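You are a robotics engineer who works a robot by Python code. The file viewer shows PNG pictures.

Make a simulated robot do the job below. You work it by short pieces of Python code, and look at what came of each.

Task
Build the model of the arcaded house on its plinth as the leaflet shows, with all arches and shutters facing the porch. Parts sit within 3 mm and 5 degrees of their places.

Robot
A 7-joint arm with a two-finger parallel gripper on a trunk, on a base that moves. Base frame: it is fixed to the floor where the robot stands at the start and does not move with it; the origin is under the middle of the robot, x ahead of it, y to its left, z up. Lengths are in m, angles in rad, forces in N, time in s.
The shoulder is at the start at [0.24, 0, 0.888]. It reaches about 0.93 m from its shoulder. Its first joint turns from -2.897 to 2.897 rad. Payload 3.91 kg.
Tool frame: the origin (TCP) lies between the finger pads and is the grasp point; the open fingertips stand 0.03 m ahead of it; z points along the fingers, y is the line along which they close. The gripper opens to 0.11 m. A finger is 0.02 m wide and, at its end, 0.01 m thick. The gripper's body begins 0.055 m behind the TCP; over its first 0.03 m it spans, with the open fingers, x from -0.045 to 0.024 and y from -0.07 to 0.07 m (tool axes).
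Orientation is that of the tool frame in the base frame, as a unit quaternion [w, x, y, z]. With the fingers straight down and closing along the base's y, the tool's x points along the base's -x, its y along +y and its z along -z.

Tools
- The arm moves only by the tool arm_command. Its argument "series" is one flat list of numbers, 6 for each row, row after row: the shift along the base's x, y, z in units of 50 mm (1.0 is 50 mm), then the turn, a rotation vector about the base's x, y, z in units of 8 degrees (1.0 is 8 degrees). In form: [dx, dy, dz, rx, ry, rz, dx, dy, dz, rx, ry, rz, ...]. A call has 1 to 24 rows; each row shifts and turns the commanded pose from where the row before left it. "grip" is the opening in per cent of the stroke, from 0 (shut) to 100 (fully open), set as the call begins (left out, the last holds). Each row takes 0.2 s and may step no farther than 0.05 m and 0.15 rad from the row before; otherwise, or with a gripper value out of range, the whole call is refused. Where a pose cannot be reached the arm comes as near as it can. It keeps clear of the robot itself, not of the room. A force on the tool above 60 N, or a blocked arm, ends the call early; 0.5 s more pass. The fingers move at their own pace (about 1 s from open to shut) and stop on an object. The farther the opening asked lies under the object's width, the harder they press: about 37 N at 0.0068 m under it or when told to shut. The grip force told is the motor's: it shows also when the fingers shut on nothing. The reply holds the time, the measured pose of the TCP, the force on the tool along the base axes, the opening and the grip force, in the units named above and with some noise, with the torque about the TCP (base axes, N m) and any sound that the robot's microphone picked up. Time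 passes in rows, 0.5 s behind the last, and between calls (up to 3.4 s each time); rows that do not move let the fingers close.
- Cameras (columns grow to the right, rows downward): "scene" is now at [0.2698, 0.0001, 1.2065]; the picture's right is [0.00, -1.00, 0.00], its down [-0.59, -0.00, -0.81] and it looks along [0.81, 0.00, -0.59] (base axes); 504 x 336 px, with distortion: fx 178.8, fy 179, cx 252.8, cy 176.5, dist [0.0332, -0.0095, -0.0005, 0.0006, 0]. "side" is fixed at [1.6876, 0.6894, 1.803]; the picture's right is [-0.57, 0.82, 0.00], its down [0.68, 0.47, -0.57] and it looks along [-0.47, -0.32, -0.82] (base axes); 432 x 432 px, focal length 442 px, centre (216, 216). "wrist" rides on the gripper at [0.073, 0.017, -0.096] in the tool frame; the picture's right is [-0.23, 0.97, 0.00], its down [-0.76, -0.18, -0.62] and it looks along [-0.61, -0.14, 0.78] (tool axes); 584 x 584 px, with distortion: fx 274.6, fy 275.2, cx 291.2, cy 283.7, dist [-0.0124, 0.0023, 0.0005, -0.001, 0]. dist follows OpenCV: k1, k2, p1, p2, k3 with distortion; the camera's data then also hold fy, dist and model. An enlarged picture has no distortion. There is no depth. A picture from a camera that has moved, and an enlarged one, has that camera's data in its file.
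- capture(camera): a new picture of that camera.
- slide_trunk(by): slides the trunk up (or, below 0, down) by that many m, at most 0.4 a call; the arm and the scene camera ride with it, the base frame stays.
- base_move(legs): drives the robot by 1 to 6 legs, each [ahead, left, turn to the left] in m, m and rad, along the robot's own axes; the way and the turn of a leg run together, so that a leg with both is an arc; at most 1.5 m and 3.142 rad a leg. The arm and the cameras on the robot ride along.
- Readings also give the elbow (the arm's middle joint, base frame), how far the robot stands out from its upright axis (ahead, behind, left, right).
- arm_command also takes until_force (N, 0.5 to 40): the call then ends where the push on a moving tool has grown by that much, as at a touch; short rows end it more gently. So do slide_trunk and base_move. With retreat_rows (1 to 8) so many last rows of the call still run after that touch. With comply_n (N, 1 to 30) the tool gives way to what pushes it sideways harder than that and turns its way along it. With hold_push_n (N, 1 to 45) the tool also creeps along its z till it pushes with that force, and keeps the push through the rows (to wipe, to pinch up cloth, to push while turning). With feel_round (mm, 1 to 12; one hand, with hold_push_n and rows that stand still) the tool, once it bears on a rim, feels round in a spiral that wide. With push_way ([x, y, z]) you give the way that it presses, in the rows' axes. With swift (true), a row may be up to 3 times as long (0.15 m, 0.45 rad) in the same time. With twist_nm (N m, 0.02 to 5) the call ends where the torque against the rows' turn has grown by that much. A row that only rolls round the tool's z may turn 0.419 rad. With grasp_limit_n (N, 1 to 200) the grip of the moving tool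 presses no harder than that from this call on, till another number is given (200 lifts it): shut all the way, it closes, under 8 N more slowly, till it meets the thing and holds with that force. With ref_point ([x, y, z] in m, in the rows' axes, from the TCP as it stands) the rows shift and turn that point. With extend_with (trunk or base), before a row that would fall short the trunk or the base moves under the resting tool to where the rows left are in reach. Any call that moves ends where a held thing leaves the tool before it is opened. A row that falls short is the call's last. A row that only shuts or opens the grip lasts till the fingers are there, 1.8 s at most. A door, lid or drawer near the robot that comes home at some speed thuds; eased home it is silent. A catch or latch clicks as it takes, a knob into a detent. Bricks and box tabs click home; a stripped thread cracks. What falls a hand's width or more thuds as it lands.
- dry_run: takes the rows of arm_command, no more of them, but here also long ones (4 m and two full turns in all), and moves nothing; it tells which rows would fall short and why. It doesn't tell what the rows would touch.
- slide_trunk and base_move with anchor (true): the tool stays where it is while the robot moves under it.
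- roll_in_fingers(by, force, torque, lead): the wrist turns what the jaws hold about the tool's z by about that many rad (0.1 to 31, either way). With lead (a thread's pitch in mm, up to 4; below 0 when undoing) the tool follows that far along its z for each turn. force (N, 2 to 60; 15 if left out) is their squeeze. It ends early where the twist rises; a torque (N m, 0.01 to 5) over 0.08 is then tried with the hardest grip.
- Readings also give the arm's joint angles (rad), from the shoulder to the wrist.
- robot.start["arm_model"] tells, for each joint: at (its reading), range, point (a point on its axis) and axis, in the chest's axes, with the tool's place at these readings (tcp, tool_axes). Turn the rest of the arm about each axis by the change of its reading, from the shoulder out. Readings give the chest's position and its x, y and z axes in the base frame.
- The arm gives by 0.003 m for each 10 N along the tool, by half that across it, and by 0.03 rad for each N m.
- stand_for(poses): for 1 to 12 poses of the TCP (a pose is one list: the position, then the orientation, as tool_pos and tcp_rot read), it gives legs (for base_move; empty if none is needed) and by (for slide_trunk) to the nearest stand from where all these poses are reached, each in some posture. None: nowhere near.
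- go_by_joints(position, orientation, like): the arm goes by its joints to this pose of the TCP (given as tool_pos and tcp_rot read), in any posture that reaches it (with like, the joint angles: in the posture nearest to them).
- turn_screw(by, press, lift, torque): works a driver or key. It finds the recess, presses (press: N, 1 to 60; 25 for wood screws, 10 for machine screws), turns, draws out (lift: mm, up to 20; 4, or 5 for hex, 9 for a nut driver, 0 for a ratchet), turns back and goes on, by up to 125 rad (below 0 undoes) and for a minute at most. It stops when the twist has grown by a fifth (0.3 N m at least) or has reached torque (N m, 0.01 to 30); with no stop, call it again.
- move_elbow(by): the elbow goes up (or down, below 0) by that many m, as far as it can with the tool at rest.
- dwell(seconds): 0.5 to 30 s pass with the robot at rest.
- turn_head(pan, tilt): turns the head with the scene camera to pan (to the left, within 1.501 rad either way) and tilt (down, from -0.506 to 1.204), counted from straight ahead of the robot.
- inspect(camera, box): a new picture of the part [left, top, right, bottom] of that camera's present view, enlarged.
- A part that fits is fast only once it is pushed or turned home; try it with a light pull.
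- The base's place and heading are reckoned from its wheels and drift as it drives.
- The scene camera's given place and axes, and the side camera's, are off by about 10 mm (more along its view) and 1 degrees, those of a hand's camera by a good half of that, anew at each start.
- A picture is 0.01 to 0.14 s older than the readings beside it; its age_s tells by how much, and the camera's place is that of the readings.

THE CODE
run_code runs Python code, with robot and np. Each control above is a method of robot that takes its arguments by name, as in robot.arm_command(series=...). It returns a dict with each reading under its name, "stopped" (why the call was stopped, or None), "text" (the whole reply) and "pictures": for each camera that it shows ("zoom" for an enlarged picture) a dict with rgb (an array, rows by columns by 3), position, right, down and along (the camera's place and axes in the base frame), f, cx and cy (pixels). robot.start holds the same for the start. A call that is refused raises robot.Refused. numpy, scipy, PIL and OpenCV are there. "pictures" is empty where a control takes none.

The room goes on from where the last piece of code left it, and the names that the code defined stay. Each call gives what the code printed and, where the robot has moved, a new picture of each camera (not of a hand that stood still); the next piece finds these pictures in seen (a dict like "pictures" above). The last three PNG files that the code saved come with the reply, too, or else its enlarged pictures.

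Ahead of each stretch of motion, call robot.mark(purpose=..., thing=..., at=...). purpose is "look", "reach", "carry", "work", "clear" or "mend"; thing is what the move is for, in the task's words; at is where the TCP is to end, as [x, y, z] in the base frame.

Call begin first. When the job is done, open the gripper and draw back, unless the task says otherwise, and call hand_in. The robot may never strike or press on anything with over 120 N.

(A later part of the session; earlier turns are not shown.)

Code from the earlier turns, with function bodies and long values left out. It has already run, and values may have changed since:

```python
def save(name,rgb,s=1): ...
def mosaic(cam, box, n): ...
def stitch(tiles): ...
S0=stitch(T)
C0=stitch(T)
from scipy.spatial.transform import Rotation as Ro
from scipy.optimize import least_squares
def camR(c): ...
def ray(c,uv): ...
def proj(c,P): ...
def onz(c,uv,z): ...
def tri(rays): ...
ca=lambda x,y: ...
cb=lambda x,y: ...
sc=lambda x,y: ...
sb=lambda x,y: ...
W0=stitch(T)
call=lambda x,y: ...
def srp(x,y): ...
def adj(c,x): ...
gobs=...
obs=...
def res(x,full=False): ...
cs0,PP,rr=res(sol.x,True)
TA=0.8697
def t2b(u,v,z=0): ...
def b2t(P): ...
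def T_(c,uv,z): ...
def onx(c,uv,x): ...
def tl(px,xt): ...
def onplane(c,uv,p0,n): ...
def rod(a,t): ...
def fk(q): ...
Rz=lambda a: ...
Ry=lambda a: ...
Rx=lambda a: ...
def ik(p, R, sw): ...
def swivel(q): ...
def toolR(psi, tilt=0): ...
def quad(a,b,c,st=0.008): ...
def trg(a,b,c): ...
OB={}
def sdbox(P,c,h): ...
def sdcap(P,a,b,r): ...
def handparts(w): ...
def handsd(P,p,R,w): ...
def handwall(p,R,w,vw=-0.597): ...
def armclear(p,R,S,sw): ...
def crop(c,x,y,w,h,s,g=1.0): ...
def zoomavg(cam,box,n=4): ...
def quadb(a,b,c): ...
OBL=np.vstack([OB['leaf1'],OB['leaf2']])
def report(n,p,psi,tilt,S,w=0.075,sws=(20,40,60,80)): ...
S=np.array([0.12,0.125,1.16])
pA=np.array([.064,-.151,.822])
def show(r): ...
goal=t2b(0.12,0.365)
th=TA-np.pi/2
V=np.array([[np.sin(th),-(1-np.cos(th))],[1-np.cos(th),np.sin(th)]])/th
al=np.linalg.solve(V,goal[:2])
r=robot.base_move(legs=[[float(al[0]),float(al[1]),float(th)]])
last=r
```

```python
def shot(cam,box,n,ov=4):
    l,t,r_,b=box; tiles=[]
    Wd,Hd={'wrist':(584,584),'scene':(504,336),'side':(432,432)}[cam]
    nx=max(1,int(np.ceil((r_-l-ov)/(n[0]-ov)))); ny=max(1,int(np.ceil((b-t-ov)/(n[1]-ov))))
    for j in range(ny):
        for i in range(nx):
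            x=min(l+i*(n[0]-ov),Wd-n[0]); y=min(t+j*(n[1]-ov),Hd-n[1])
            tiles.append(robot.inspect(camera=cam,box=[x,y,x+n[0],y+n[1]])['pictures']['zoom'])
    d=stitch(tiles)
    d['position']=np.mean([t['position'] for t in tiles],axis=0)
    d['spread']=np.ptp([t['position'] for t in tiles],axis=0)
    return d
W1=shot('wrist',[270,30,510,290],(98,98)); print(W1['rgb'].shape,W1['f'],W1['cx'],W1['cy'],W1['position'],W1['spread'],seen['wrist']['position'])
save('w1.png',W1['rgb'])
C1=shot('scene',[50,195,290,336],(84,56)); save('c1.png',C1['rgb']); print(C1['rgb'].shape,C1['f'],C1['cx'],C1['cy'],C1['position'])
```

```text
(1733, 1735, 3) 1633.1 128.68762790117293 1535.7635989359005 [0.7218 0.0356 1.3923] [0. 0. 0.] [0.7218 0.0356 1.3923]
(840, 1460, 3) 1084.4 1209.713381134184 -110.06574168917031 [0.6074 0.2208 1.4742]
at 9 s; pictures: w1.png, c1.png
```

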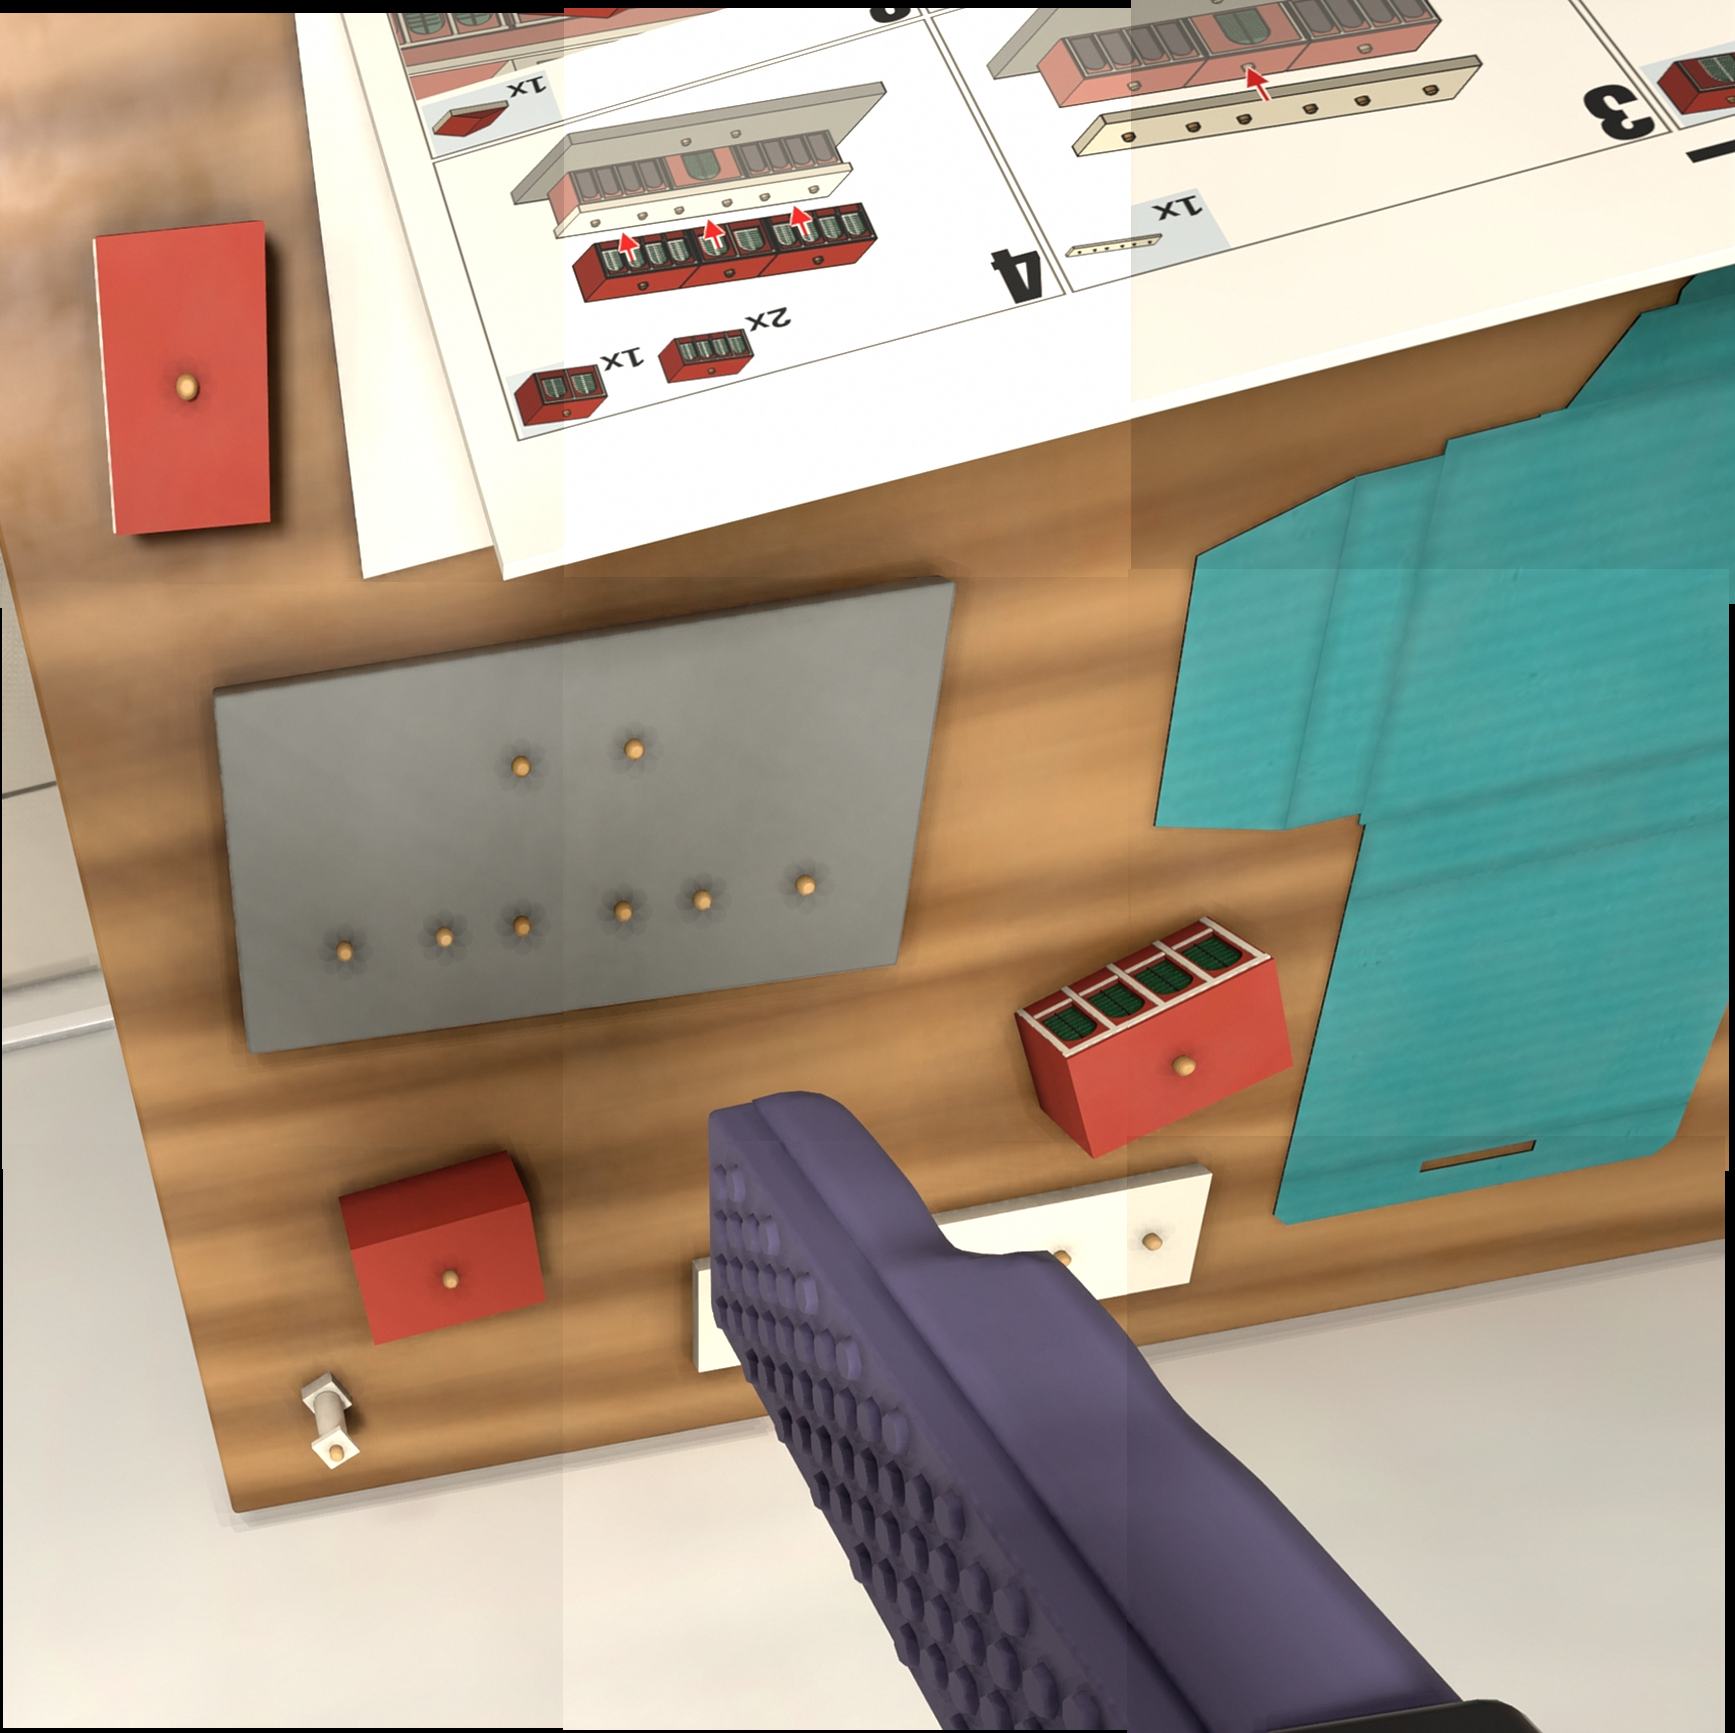

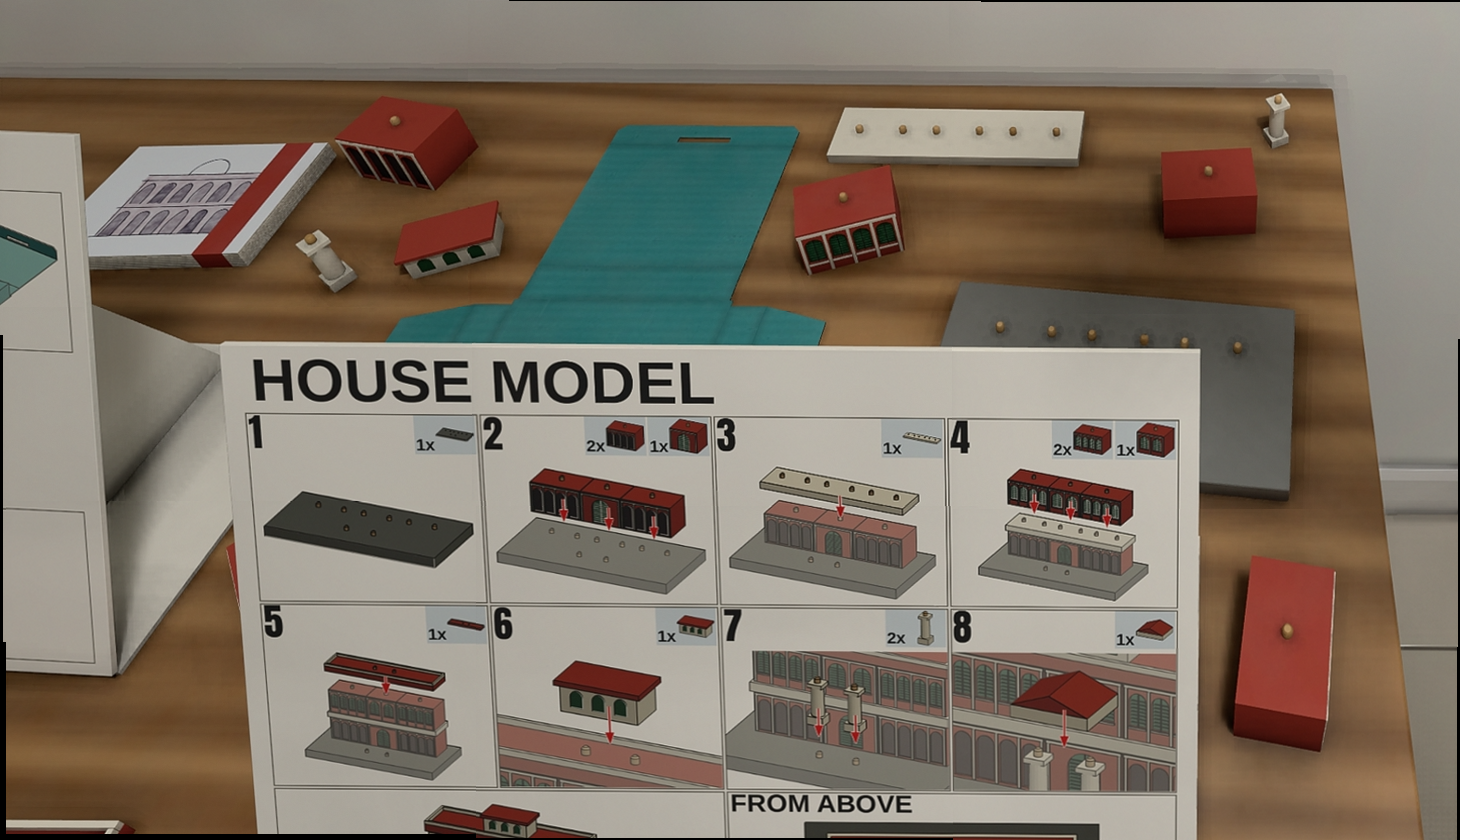

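```python
VIEWS={'S0':(S0,'side',0),'C0':(C0,'scene',0),'W0':(W0,'wrist',0),'W1':(W1,'wrist',1),'C1':(C1,'scene',1)}
OBS=[(k,c+'0',uv) for k,c,uv in obs]
def add(v,**kw):
    for k,uv in kw.items(): OBS.append((k,v,uv))
add('W1',A=(187,386),Ab1=(263,221),Ab2=(270,521),plc4=(214,697),plc3=(954,582),plc2=(895,964),plc=(250,1051),p1=(344,951),p2=(445,937),p3=(522,926),p4=(623,911),p5=(702,900),p6=(805,885),q1=(521,766),q2=(634,748),B=(450,1279),Bb1=(349,1249),Bb2=(528,1202),Bf2=(545,1301),Bf1=(375,1344),C=(1183,1066),s6=(1152,1241),col1=(336,1453),foot=(363,578),L0=(503,577))
add('C1',A=(1287,630),Ab2=(1252,557),Ab1=(1237,694),p1=(1238,346),p4=(1091,334),p5=(1051,330),p6=(1000,326),plc=(1295,310),plc2=(962,282),B=(1208,171),C=(842,196),s1=(1056,132),s2=(1012,131),s3=(979,130),s4=(936,130),s5=(902,129),s6=(859,128),col1=(1281,100),col2=(312,239),D=(394,121),L1=(222,343),L0=(1200,349),L2=(80,133))
add('S0',p2=(525,290),plc3=(737,504),plc4=(673,183),Ab2=(771,153),Bb1=(308,223),Bb2=(338,311),Bf2=(249,333),Bf1=(223,243),s1=(187,521),s2=(195,574),s3=(201,617),col1=(123,224),col2=sb(472,487),D=sb(196,576),foot=(735,259))
add('C0',Ab1=ca(262,611),Ab2=ca(393,544),Bb1=ca(722,340),Bb2=ca(609,304),Bf1=ca(763,309),L0=call(849,216))
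LEVEL=[['p1','p2','p3','p4','p5','p6','q1','q2'],['T1','T2'],['A','B','D'],['C','N'],['L1','L2','L0'],['r1','r2'],['plc','plc2','plc3','plc4'],['s1','s2','s3','s4','s5','s6'],['Ab1','Ab2','Bb1','Bb2','Bf1','Bf2'],['col1','col2']]
def mount(c,x):
    R=camR(c); R2=R@Ro.from_rotvec(x[3:6]).as_matrix(); d=dict(c)
    d.update(position=np.array(c['position'])+R@x[:3],right=R2[:,0],down=R2[:,1],along=R2[:,2]); return d
def drift(c,x,piv=np.array([0.9,0.1,0])):
    R=Rz(x[2]); d=dict(c); R2=R@camR(c)
    d.update(position=R@(np.array(c['position'])-piv)+piv+[x[0],x[1],0],right=R2[:,0],down=R2[:,1],along=R2[:,2]); return d
def BA(cur,verbose=True,extra=None):
    global CAL,PP,CAMS
    from scipy.sparse import lil_matrix
    vn=list(VIEWS); st=sorted({v[2] for v in VIEWS.values()}-{cur}); nv=len(vn)
    cnt={}
    for k,v,uv in OBS: cnt[k]=cnt.get(k,0)+1
    nm=sorted(k for k in cnt if cnt[k]>1)
    P0=np.array([tri([ray(VIEWS[v][0],uv) for k,v,uv in OBS if k==n])[0] for n in nm])
    byv={v:([nm.index(k) for k,vv,uv in OBS if vv==v and k in nm],np.array([uv for k,vv,uv in OBS if vv==v and k in nm])) for v in vn}
    o1=18;o2=o1+3*len(st);o3=o2+6*nv;o4=o3+4
    def f(x,full=False):
        M=dict(zip(('side','scene','wrist'),x[:18].reshape(3,6))); cs={};r=[];P=x[o4:].reshape(-1,3)
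        for i,v in enumerate(vn):
            c,t,s=VIEWS[v]; e=x[o2+6*i:o2+6*i+6]; c=adj(mount(c,M[t]),e)
            if s!=cur: c=drift(c,x[o1+3*st.index(s):][:3])
            cs[v]=c; r.append(e/np.array([.0005]*3+[.0015]*3)/(2 if t=='scene' else 1))
            if len(byv[v][0]): r.append(((proj(c,P[byv[v][0]])-byv[v][1])/1.5).ravel())
        gx,gy,ga,gp=x[o3:o4]
        for c,uv,i,j in gobs:
            r.append((proj(cs[c+'0'],[gx+gp*(i*np.cos(ga)-j*np.sin(ga)),gy+gp*(i*np.sin(ga)+j*np.cos(ga)),0])[0]-uv)/2.5)
        for g in LEVEL:
            z=np.array([P[nm.index(k)][2] for k in g if k in nm]); r.append((z-z.mean())/0.0005)
        for t,s in (('side',1),('scene',1),('wrist',.55)): r.append(M[t]/np.array([.007,.007,.012,.012,.012,.012])/s)
        r.append(x[o1:o2]/np.tile([.012,.012,.015],len(st)))
        if extra: r.append(extra(M,dict(zip(nm,P))))
        if full: return M,cs,dict(zip(nm,P))
        return np.concatenate(r)
    s=least_squares(f,np.r_[np.zeros(o3),0.644,0.051,0.87,0.4027,P0.ravel()],loss='soft_l1',x_scale=0.001,max_nfev=40)
    CAL,CAMS,PP=f(s.x,True)
    cov=np.linalg.inv(s.jac.T@s.jac); sd=np.sqrt(np.diag(cov))
    if verbose:
        print('cost',s.cost,'wrist',CAL['wrist'],'sd',sd[12:18]); print('scene',CAL['scene'],'drift',s.x[o1:o2],'grid',s.x[o3:o4])
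        for i,v in enumerate(vn):
            e=np.linalg.norm(proj(CAMS[v],np.array([PP[nm[j]] for j in byv[v][0]]))-byv[v][1],axis=1)
            print(v,'rms',round(float(np.sqrt((e**2).mean())),2),[(nm[j],round(float(a),1)) for j,a in zip(byv[v][0],e) if a>3],s.x[o2+6*i:o2+6*i+6])
    return s
s=BA(1)
for k in PP: print(k,b2t(PP[k]),end='; ')
```

```text
cost 27.053472685458424 wrist [ 0.0014 -0.0009 -0.0044 -0.0065  0.0047  0.004 ] sd [0.0037 0.0033 0.0052 0.0025 0.0034 0.0038]
scene [ 0.0085 -0.0045  0.0009  0.0125  0.0075 -0.0052] drift [0.0002 0.0025 0.0017] grid [0.6444 0.0552 0.8713 0.4032]
S0 rms 0.79 [('L2', 3.0)] [ 0.      0.     -0.      0.0001 -0.0001  0.0001]
C0 rms 0.76 [] [ 0.0001  0.     -0.0001 -0.0002 -0.0002 -0.0002]
W0 rms 0.45 [] [-0.      0.      0.0001 -0.0003 -0.0003  0.0001]
W1 rms 0.65 [] [ 0.      0.     -0.0001  0.0004 -0.0004 -0.0001]
C1 rms 1.96 [('Ab1', 8.1)] [-0.0001 -0.0001  0.0001 -0.0004 -0.0001  0.0001]
A [ 0.0669 -0.1486  0.8291]; Ab1 [ 0.0943 -0.1174  0.8261]; Ab2 [ 0.0845 -0.1862  0.8261]; B [ 0.1108 -0.4555  0.8292]; Bb1 [ 0.074  -0.4352  0.826 ]; Bb2 [ 0.1437 -0.43    0.8262]; Bf1 [ 0.0779 -0.481   0.826 ]; Bf2 [ 0.1474 -0.4762  0.8261]; C [ 0.3797 -0.4273  0.8293]; D [ 0.7531 -0.4968  0.8292]; L0 [ 0.1141 -0.1742  1.0463]; L1 [ 0.5338 -0.1724  1.0462]; L2 [ 0.695  -0.2881  1.046 ]; Lb [ 0.1128 -0.024   0.7852]; N [ 0.8923 -0.0866  0.8294]; T1 [ 0.0018 -0.5903  0.7795]; T2 [0.0009 0.0023 0.7795]; col1 [ 0.0541 -0.5298  0.829 ]; col2 [ 0.7435 -0.3861  0.8288]; fa1 [ 0.1555 -0.0275  0.7974]; fa2 [ 0.287  -0.0272  0.7969]; fa3 [ 0.2882 -0.0612  0.8552]; fa4 [ 0.1565 -0.0616  0.856 ]; foot [ 0.1137 -0.2149  0.784 ]; p1 [ 0.0896 -0.3285  0.8003]; p2 [ 0.1259 -0.3314  0.8004]; p3 [ 0.1535 -0.3338  0.8004]; p4 [ 0.1894 -0.3367  0.8003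]; p5 [ 0.2171 -0.3389  0.8003]; p6 [ 0.2529 -0.342   0.8002]; plc [ 0.0494 -0.3597  0.7962]; plc2 [ 0.2873 -0.3799  0.7963]; plc3 [ 0.2977 -0.2562  0.7962]; plc4 [ 0.0595 -0.2363  0.7962]; q1 [ 0.157  -0.2796  0.8003]; q2 [ 0.1949 -0.2825  0.8003]; r1 [ 0.7238 -0.0481  0.7939]; r2 [ 0.7596 -0.0479  0.794 ]; s1 [ 0.2371 -0.5244  0.7941]; s2 [ 0.2731 -0.5247  0.7942]; s3 [ 0.3009 -0.5251  0.7941]; s4 [ 0.337  -0.5252  0.7941]; s5 [ 0.3646 -0.5252  0.7941]; s6 [ 0.4005 -0.5254  0.7941];
at 9 s; pictures: none, as the robot has not moved
```

```python
OBS[:]=[o for o in OBS if not(o[0]=='Ab1' and o[1]=='C1')]
from scipy.interpolate import PchipInterpolator
RTB=Rz(TA)
az=np.arctan2(0.2293,0.9733); el=np.arctan2(0.6233,0.7820)
_r=np.array([-np.sin(az),np.cos(az),0]);_a=np.array([-np.sin(el)*np.cos(az),-np.sin(el)*np.sin(az),np.cos(el)])
MR=np.array([_r,np.cross(_a,_r),_a]).T; MP=np.array([0.075*np.cos(az),0.075*np.sin(az),-0.096])
def toolfromcam(c):
    R=camR(c)@MR.T; return np.array(c['position'])-R@MP,R
def qR(q): return Ro.from_quat([q[1],q[2],q[3],q[0]]).as_matrix()
def state(r):
    return np.array(r['tool_pos']),qR(r['tcp_rot'])
def psitilt(Rb):
    R=RTB.T@Rb@np.diag([1.,-1,-1]); e=Ro.from_matrix(R).as_euler('ZYX',degrees=True); return e
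def poseT(x): # x=(u,v,z,psi,tilt[,roll]) -> base pose
    R=Rz(np.radians(x[3]))@Ry(np.radians(x[4]))@Rx(np.radians(x[5] if len(x)>5 else 0))@np.diag([1.,-1,-1])
    return t2b(*x[:3]),RTB@R
def nowT(r=None,near=None):
    p,R=state(r or last); e=psitilt(R)
    if near is not None: e[0]=near+(e[0]-near+180)%360-180
    return np.r_[b2t(p),e]
def plan(wps,vmax=0.045,wmax=0.142,minrows=2):
    X=np.array([np.r_[w,np.zeros(6-len(w))] for w in wps],float)
    d=np.maximum(np.linalg.norm(np.diff(X[:,:3],axis=0),axis=1)/vmax,np.radians(np.linalg.norm(np.diff(X[:,3:],axis=0),axis=1))/wmax)
    t=np.r_[0,np.cumsum(np.maximum(d,1e-3))]; f=PchipInterpolator(t,X) if len(X)>2 else (lambda s:X[0]+np.outer(s/t[-1],X[1]-X[0]))
    ss=np.linspace(0,t[-1],600); Y=f(ss)
    c=np.r_[0,np.cumsum(np.maximum(np.linalg.norm(np.diff(Y[:,:3],axis=0),axis=1)/vmax,np.radians(np.linalg.norm(np.diff(Y[:,3:],axis=0),axis=1))/wmax)+1e-9)]
    n=max(minrows,int(np.ceil(c[-1]+0.8)))
    w=np.ones(n)
    if n>=3: w[0]=0.7;w[-1]=0.5
    k=np.r_[0,np.cumsum(w)]/w.sum()*c[-1]
    return f(np.interp(k,c,ss))
def rowsof(Y):
    P=[poseT(y) for y in Y]; rows=[]
    for (a,Ra),(b,Rb) in zip(P[:-1],P[1:]):
        rows.append(np.r_[(b-a)/0.05,Ro.from_matrix(Rb@Ra.T).as_rotvec()/np.radians(8)])
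    return np.array(rows)
def shoulderT(r=None):
    r=r or last; return b2t(np.array(r['chest position'])+0.1*np.array(r['chest axes'][0]))
def check(Y,w=0.075,sws=(90,),extra=None,every=1):
    S=shoulderT(); O=OBL if extra is None else np.vstack([OBL,extra])
    for i,y in enumerate(Y):
        if i%every and i!=len(Y)-1: continue
        p,R=poseT(y); p=b2t(p);R=RTB.T@R
        s=f'{i:2d} {np.round(y[:3],3)} {y[3]:.0f} {y[4]:.0f} hand {handsd(O,p,R,w).min()*1e3:.0f} wall {handwall(p,R,w)*1e3:.0f}'
        for sw in sws:
            q,c=armclear(p,R,S,sw); s+=' --' if q is None else f' | sw{sw} arm {c*1e3:.0f} q2 {q[1]:.2f} q4 {q[3]:.2f} q6 {q[5]:.2f} q7 {q[6]:.2f}'
        print(s)
def brief(r):
    q=np.array(r['joint angles'])
    print('stopped:',r['stopped'],'| t',r['time'],'T',nowT(r),'F',r['force'],'tq',r['wrist_torque'],'w',r['gripper_width'],r['finger_force'],'\n q',q,'sw %.0f'%np.degrees(swivel(q)),'shoulder',shoulderT(r))
    known=('time','tool_pos','tcp_rot','force:','wrist_torque','gripper_width','finger_force','joint angles','elbow','trunk travel','robot x','stands out','chest','head pan')
    for l in r['text'].split('\n'):
        if not l.startswith(known): print('  >',l)
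def run(Y,**kw):
    global last
    rows=rowsof(Y)
    for i in range(0,len(rows),24):
        last=robot.arm_command(series=[float(a) for a in rows[i:i+24].ravel()],**kw)
        if last['stopped']: break
    brief(last); return last
print(nowT(),b2t(toolfromcam(W1)[0]),psitilt(toolfromcam(W1)[1]))
gA=np.array([0.0669,-0.1486,0.823]); RA=toolR(-98,25)
pre=gA-0.075*RA[:,2]
Y=plan([nowT(),(0.04,-0.215,1.08,-30,10),np.r_[pre,-98,25]],wmax=0.149)
print(len(Y));check(Y,w=0.08,every=2)
print(robot.dry_run(series=rowsof(Y)[:24].ravel().tolist())['text'])
```

```text
[ 0.0354 -0.1821  1.2964 90.5462  0.1078 -0.0388] [ 0.0365 -0.1833  1.2964] [90.4886  0.0613 -0.0105]
25
 0 [ 0.035 -0.182  1.296] 91 0 hand 222 wall 360 | sw90 arm 255 q2 2.01 q4 1.92 q6 2.00 q7 -2.29
 2 [ 0.035 -0.192  1.279] 77 0 hand 205 wall 348 | sw90 arm 255 q2 1.98 q4 1.95 q6 1.98 q7 -2.05
 4 [ 0.036 -0.2    1.255] 60 1 hand 184 wall 329 | sw90 arm 255 q2 1.95 q4 1.99 q6 1.94 q7 -1.75
 6 [ 0.036 -0.206  1.228] 44 2 hand 165 wall 318 | sw90 arm 254 q2 1.91 q4 2.04 q6 1.91 q7 -1.45
 8 [ 0.037 -0.211  1.199] 27 3 hand 146 wall 315 | sw90 arm 253 q2 1.87 q4 2.10 q6 1.89 q7 -1.14
10 [ 0.037 -0.213  1.167] 11 5 hand 118 wall 318 | sw90 arm 251 q2 1.83 q4 2.15 q6 1.89 q7 -0.83
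12 [ 0.038 -0.214  1.133] -5 7 hand 85 wall 320 | sw90 arm 244 q2 1.78 q4 2.19 q6 1.89 q7 -0.51
14 [ 0.039 -0.215  1.098] -22 9 hand 55 wall 299 | sw90 arm 211 q2 1.74 q4 2.22 q6 1.89 q7 -0.20
16 [ 0.041 -0.214  1.062] -38 11 hand 29 wall 271 | sw90 arm 177 q2 1.70 q4 2.22 q6 1.89 q7 0.09
18 [ 0.045 -0.209  1.021] -54 14 hand 16 wall 253 | sw90 arm 140 q2 1.64 q4 2.22 q6 1.87 q7 0.39
20 [ 0.05  -0.201  0.976] -70 18 hand 6 wall 248 | sw90 arm 103 q2 1.59 q4 2.20 q6 1.84 q7 0.66
22 [ 0.057 -0.189  0.928] -86 22 hand 7 wall 255 | sw90 arm 72 q2 1.53 q4 2.17 q6 1.77 q7 0.90
24 [ 0.062 -0.18   0.891] -98 25 hand 31 wall 263 | sw90 arm 60 q2 1.48 q4 2.15 q6 1.70 q7 1.05
every row is in reach
at 9 s; pictures: scene, wrist, side
```

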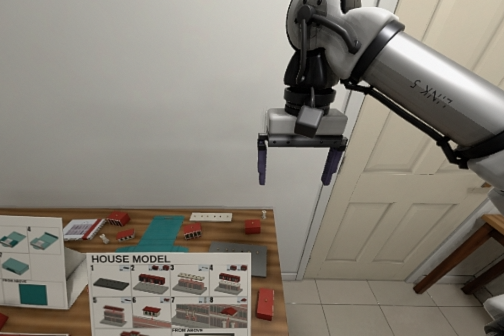

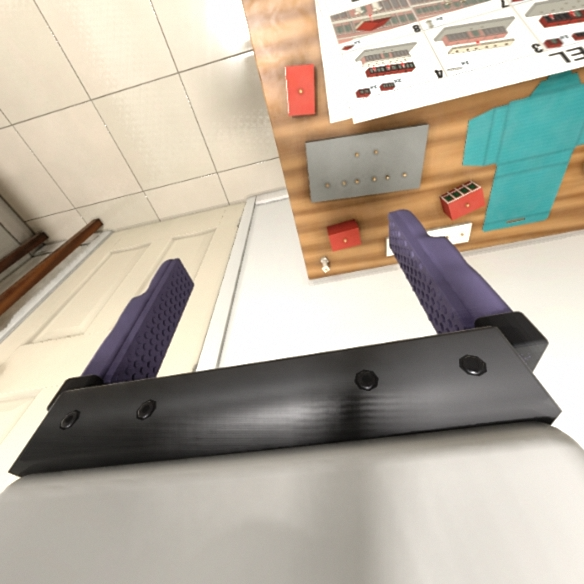

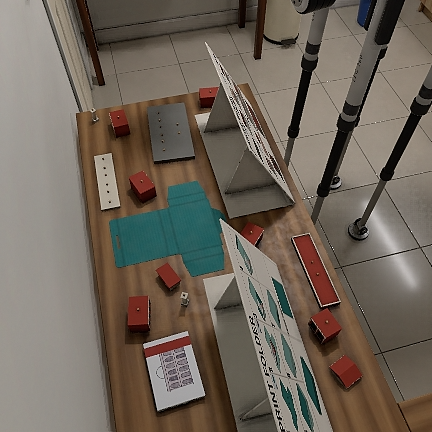

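```python
for k in OB: OB[k]=OB[k]+[0.002,0.003,0]
OBL=np.vstack([OB['leaf1'],OB['leaf2']])
pre=gA-0.085*RA[:,2]+[-0.004,0,0]
Y=plan([nowT(),(0.025,-0.245,1.04,-66,18),np.r_[pre,-98,25]],wmax=0.149)
print(len(Y))
def minclear(Y,w=0.075,sw=90,extra=None):
    S=shoulderT(); O=OBL if extra is None else np.vstack([OBL,extra]); h=[];wl=[];a=[]
    Z=np.vstack([Y,(Y[1:]+Y[:-1])/2])
    for y in Z:
        p,R=poseT(y); p=b2t(p);R=RTB.T@R
        h.append(handsd(O,p,R,w).min());wl.append(handwall(p,R,w)); q,c=armclear(p,R,S,sw); a.append(-1 if q is None else c)
    return np.round(np.array([min(h),min(wl),min(a)])*1e3)
mc=minclear(Y,0.08);print(mc)
rows=rowsof(Y); print(np.linalg.norm(rows[:,3:],axis=1).max()*np.radians(8))
if mc[0]>24 and len(Y)<=26:
    robot.mark(purpose='reach',thing='first arcade block',at=t2b(*gA).tolist())
    run(Y,grip=68)
```

```text
25
[ 23. 204.  72.]
0.14386444888987127
at 9 s; pictures: none, as the robot has not moved
```

```python
robot.mark(purpose='reach',thing='first arcade block',at=t2b(*gA).tolist())
run(Y,grip=68); print(Y[-1])
W2=shot('wrist',[150,120,440,410],(146,146)); save('w2.png',W2['rgb'])
print(b2t(toolfromcam(W2)[0]),psitilt(toolfromcam(W2)[1]))
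```

```text
stopped: None | t 9.3 T [ 0.0353 -0.1822  1.2963 90.5462  0.1078 -0.0388] F [-0.1, 0.6, -0.3] tq [0.01, 0.0, -0.02] w 0.0748 0.0 
 q [ 1.391  1.998 -0.845  1.916 -0.853  2.014 -2.283] sw 91 shoulder [0.1196 0.126  1.1558]
  > out of reach, approached as far as the arm can: row 1 (row 1: the arm would meet the robot's body; short by 0.007 m and 0.105 rad)
  > joints allow a turn about the tool's z of: [0.0, 0.0]
[  0.0579  -0.1842   0.9    -98.      25.       0.    ]
[ 0.0366 -0.1833  1.2964] [90.4821  0.061  -0.0073]
at 9 s; pictures: scene, wrist, side, w2.png
```

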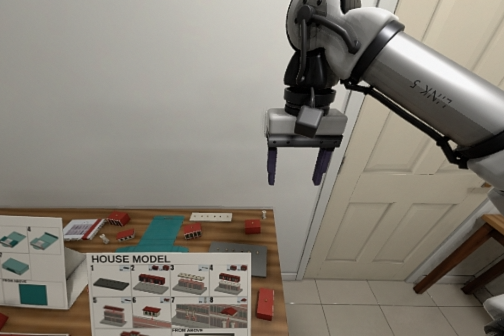

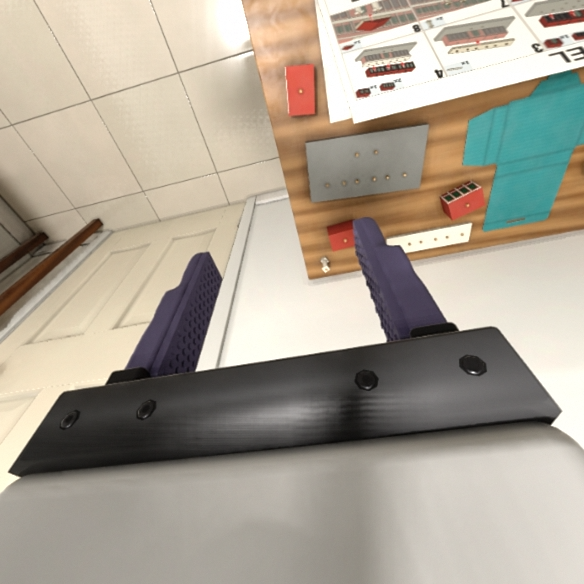

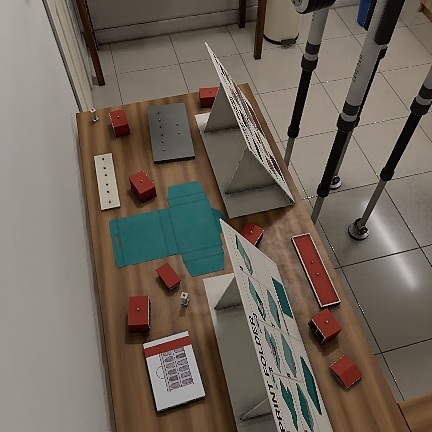

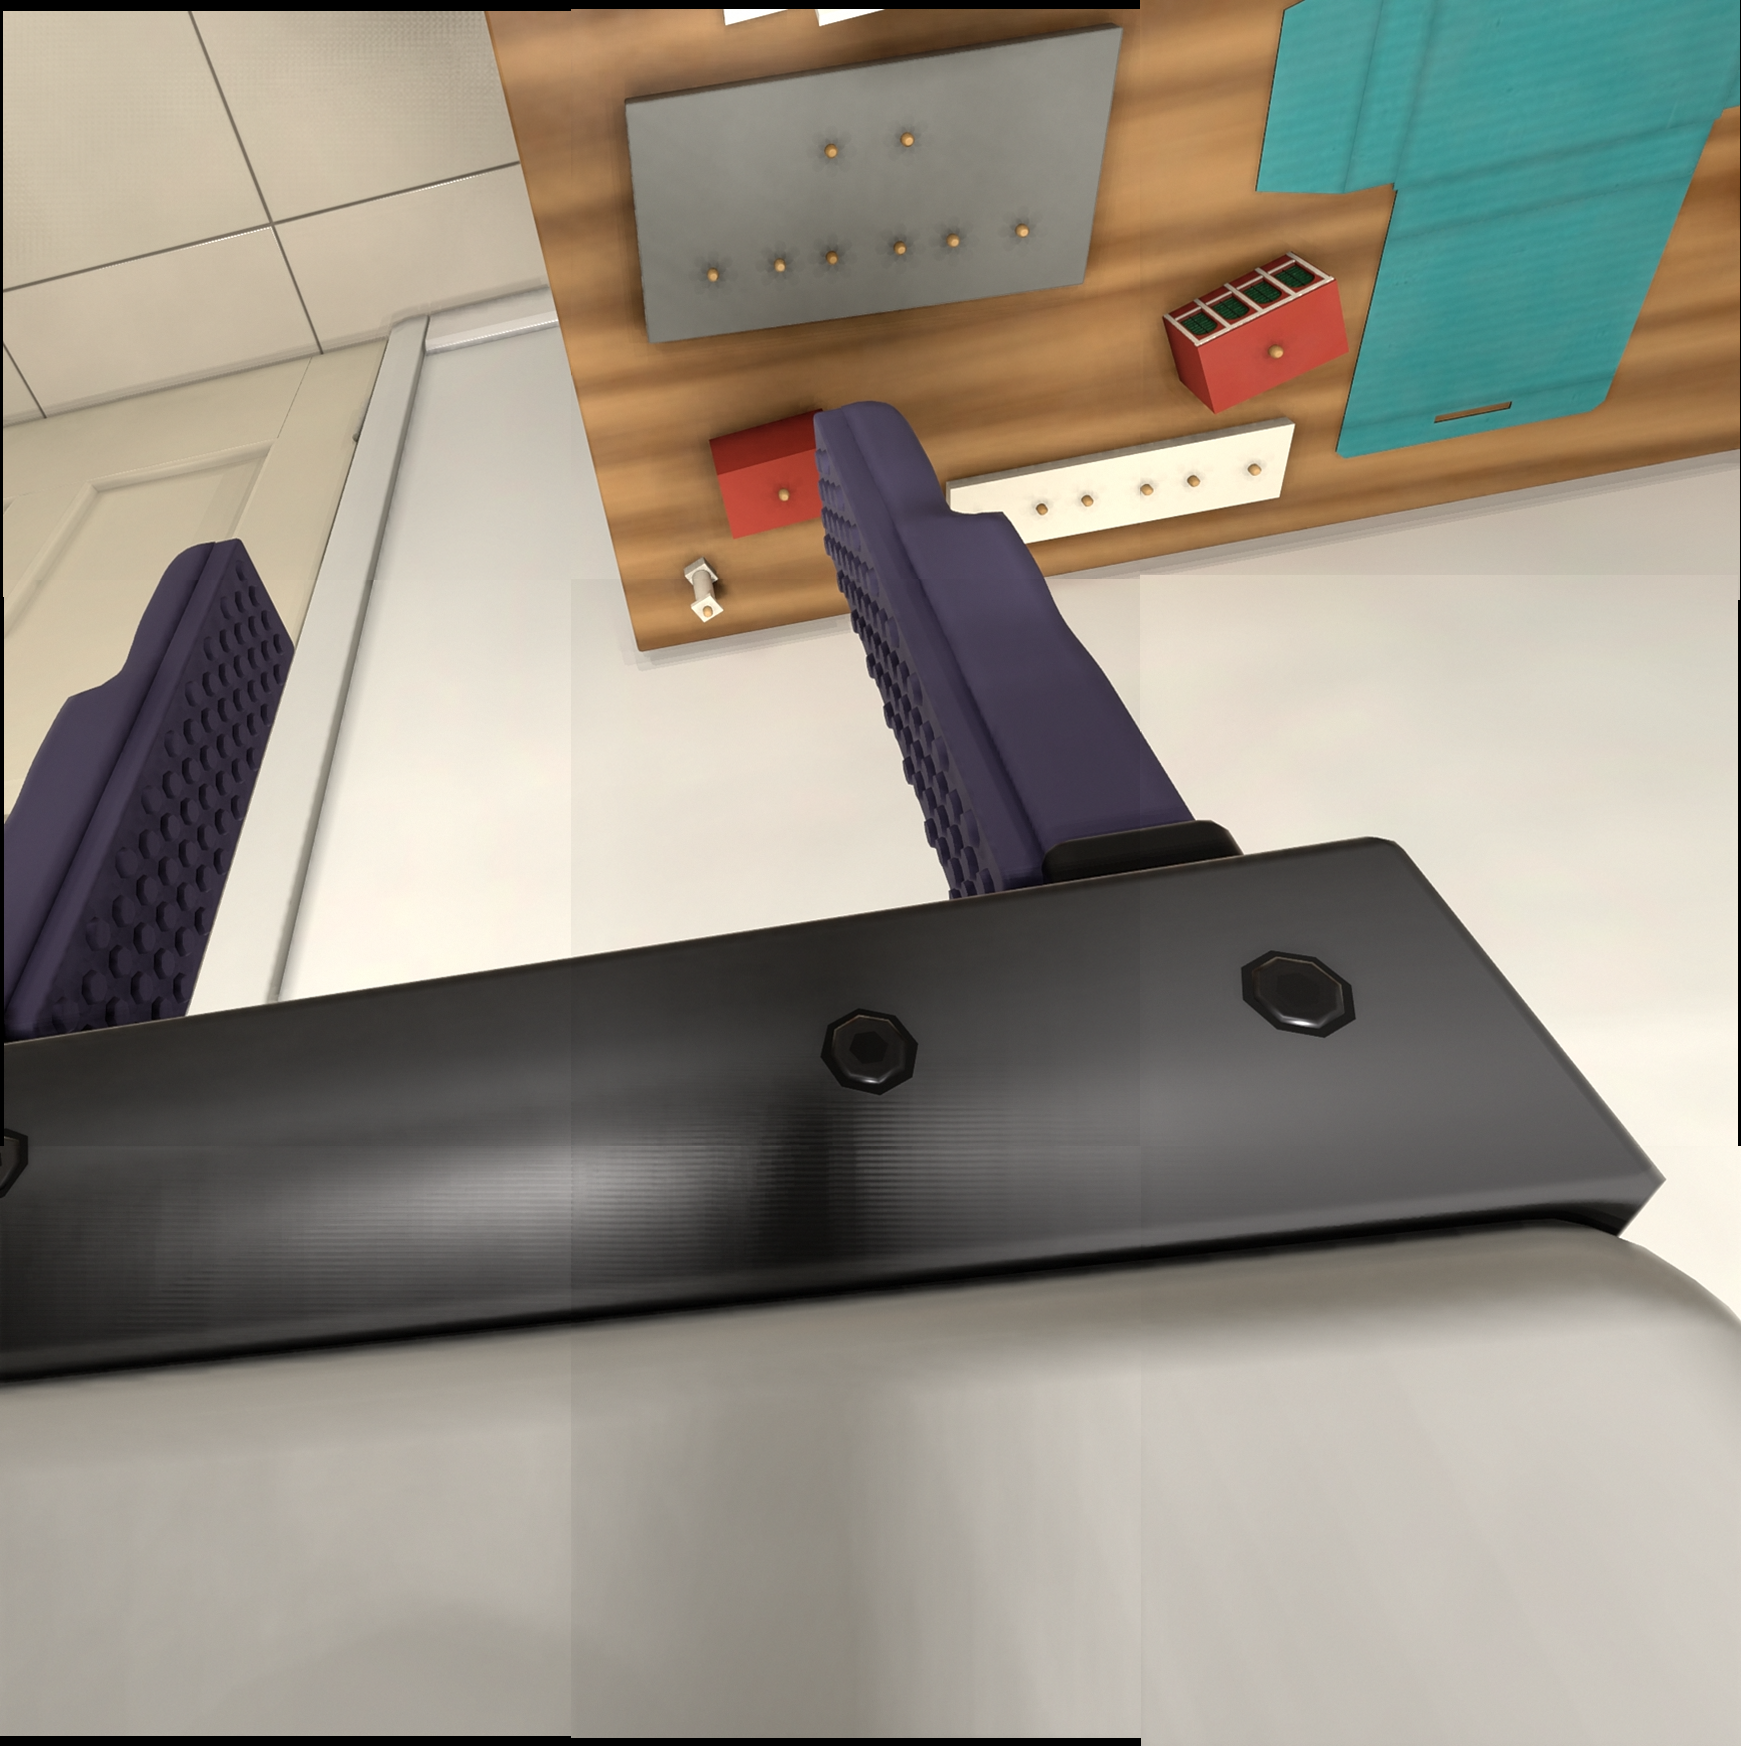

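```python
def dry(Y):
    rows=rowsof(Y)
    if len(rows)>24:
        idx=np.unique(np.round(np.linspace(0,len(Y)-1,25)).astype(int)); rows=rowsof(Y[idx])
    t=robot.dry_run(series=rows.ravel().tolist())['text']; return t
def go(Y,**kw):
    t=dry(Y)
    if t!='every row is in reach':
        print('NOT RUN:',t); return None
    return run(Y,**kw)
Y=plan([nowT(),(0.034,-0.195,1.25,72,0.5),(0.022,-0.247,1.04,-68,18),np.r_[pre,-98,25]],wmax=0.149)
mc=minclear(Y,0.075);print(len(Y),mc,dry(Y))
if mc[0]>21:
    robot.mark(purpose='reach',thing='first arcade block',at=t2b(*gA).tolist())
    if go(Y):
        W2o=W2
        W2=shot('wrist',[150,110,434,394],(146,146)); save('w2.png',W2['rgb'])
        print(Y[-1],b2t(toolfromcam(W2)[0]),psitilt(toolfromcam(W2)[1]))
```

```text
25 [ 24. 201.  72.] every row is in reach
stopped: None | t 14.5 T [  0.0568  -0.1839   0.8992 -98.4345  24.861    0.0528] F [-0.2, -0.6, 0.0] tq [0.0, -0.01, 0.0] w 0.0748 0.1 
 q [ 1.192  1.796 -1.908  2.135 -1.171  1.405  0.944] sw 69 shoulder [0.1196 0.1261 1.1563]
  > joints allow a turn about the tool's z of: [2.269, -4.014]
[  0.0579  -0.1842   0.9    -98.      25.       0.    ] [ 0.0566 -0.1832  0.9   ] [-98.1401  24.8308   0.1031]
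at 15 s; pictures: scene, wrist, side, w2.png
```

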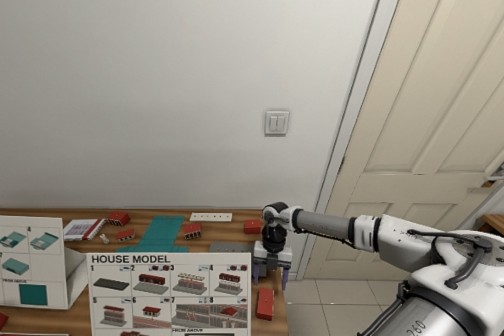

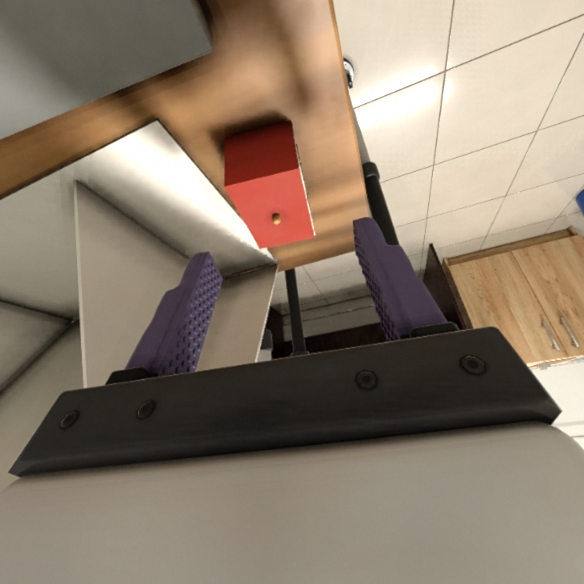

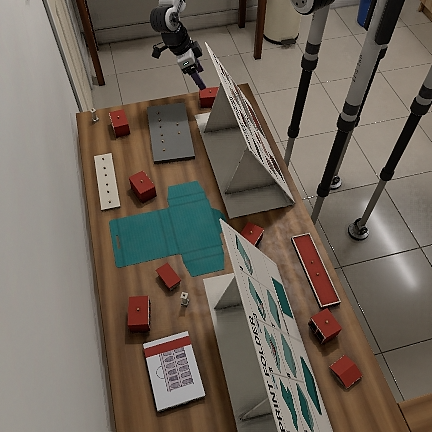

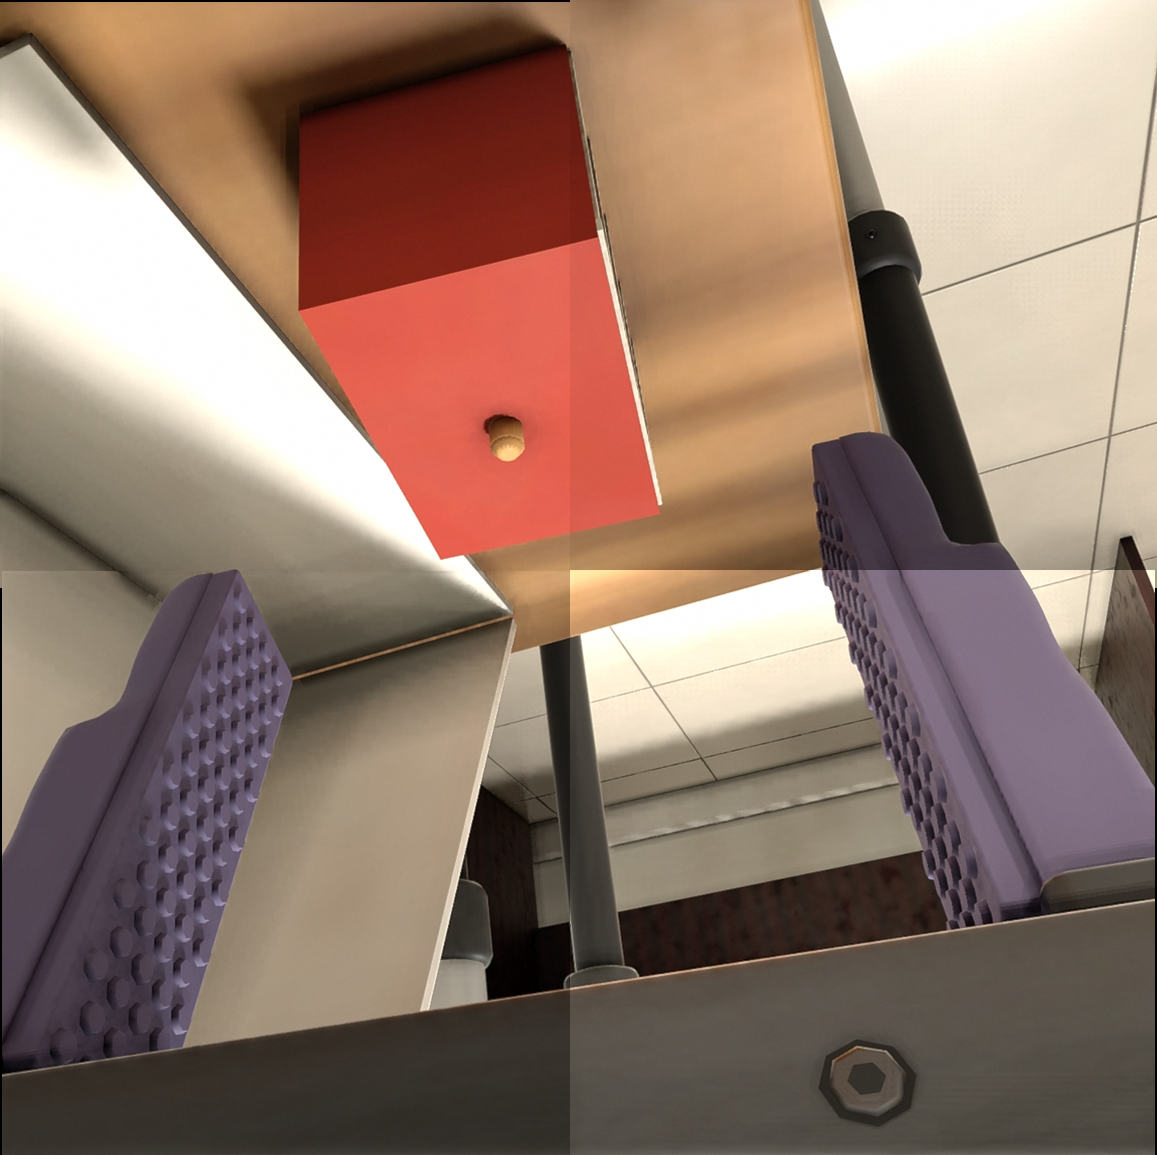

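```python
W2b=shot('wrist',[100,0,246,146],(146,146)); W2c=shot('wrist',[165,215,263,313],(98,98)); W2d=shot('wrist',[315,195,413,293],(98,98))
def pad(im,h,w):
    o=np.zeros((h,w,3),np.uint8);o[:min(h,im.shape[0]),:min(w,im.shape[1])]=im[:h,:w];return o
save('w2b.png',np.hstack([pad(c['rgb'],584,584) for c in (W2b,W2c,W2d)]))
C2=shot('scene',[230,240,314,336],(84,56)); save('c2.png',C2['rgb'],2)
```

```text
at 15 s; pictures: w2b.png, c2.png
```

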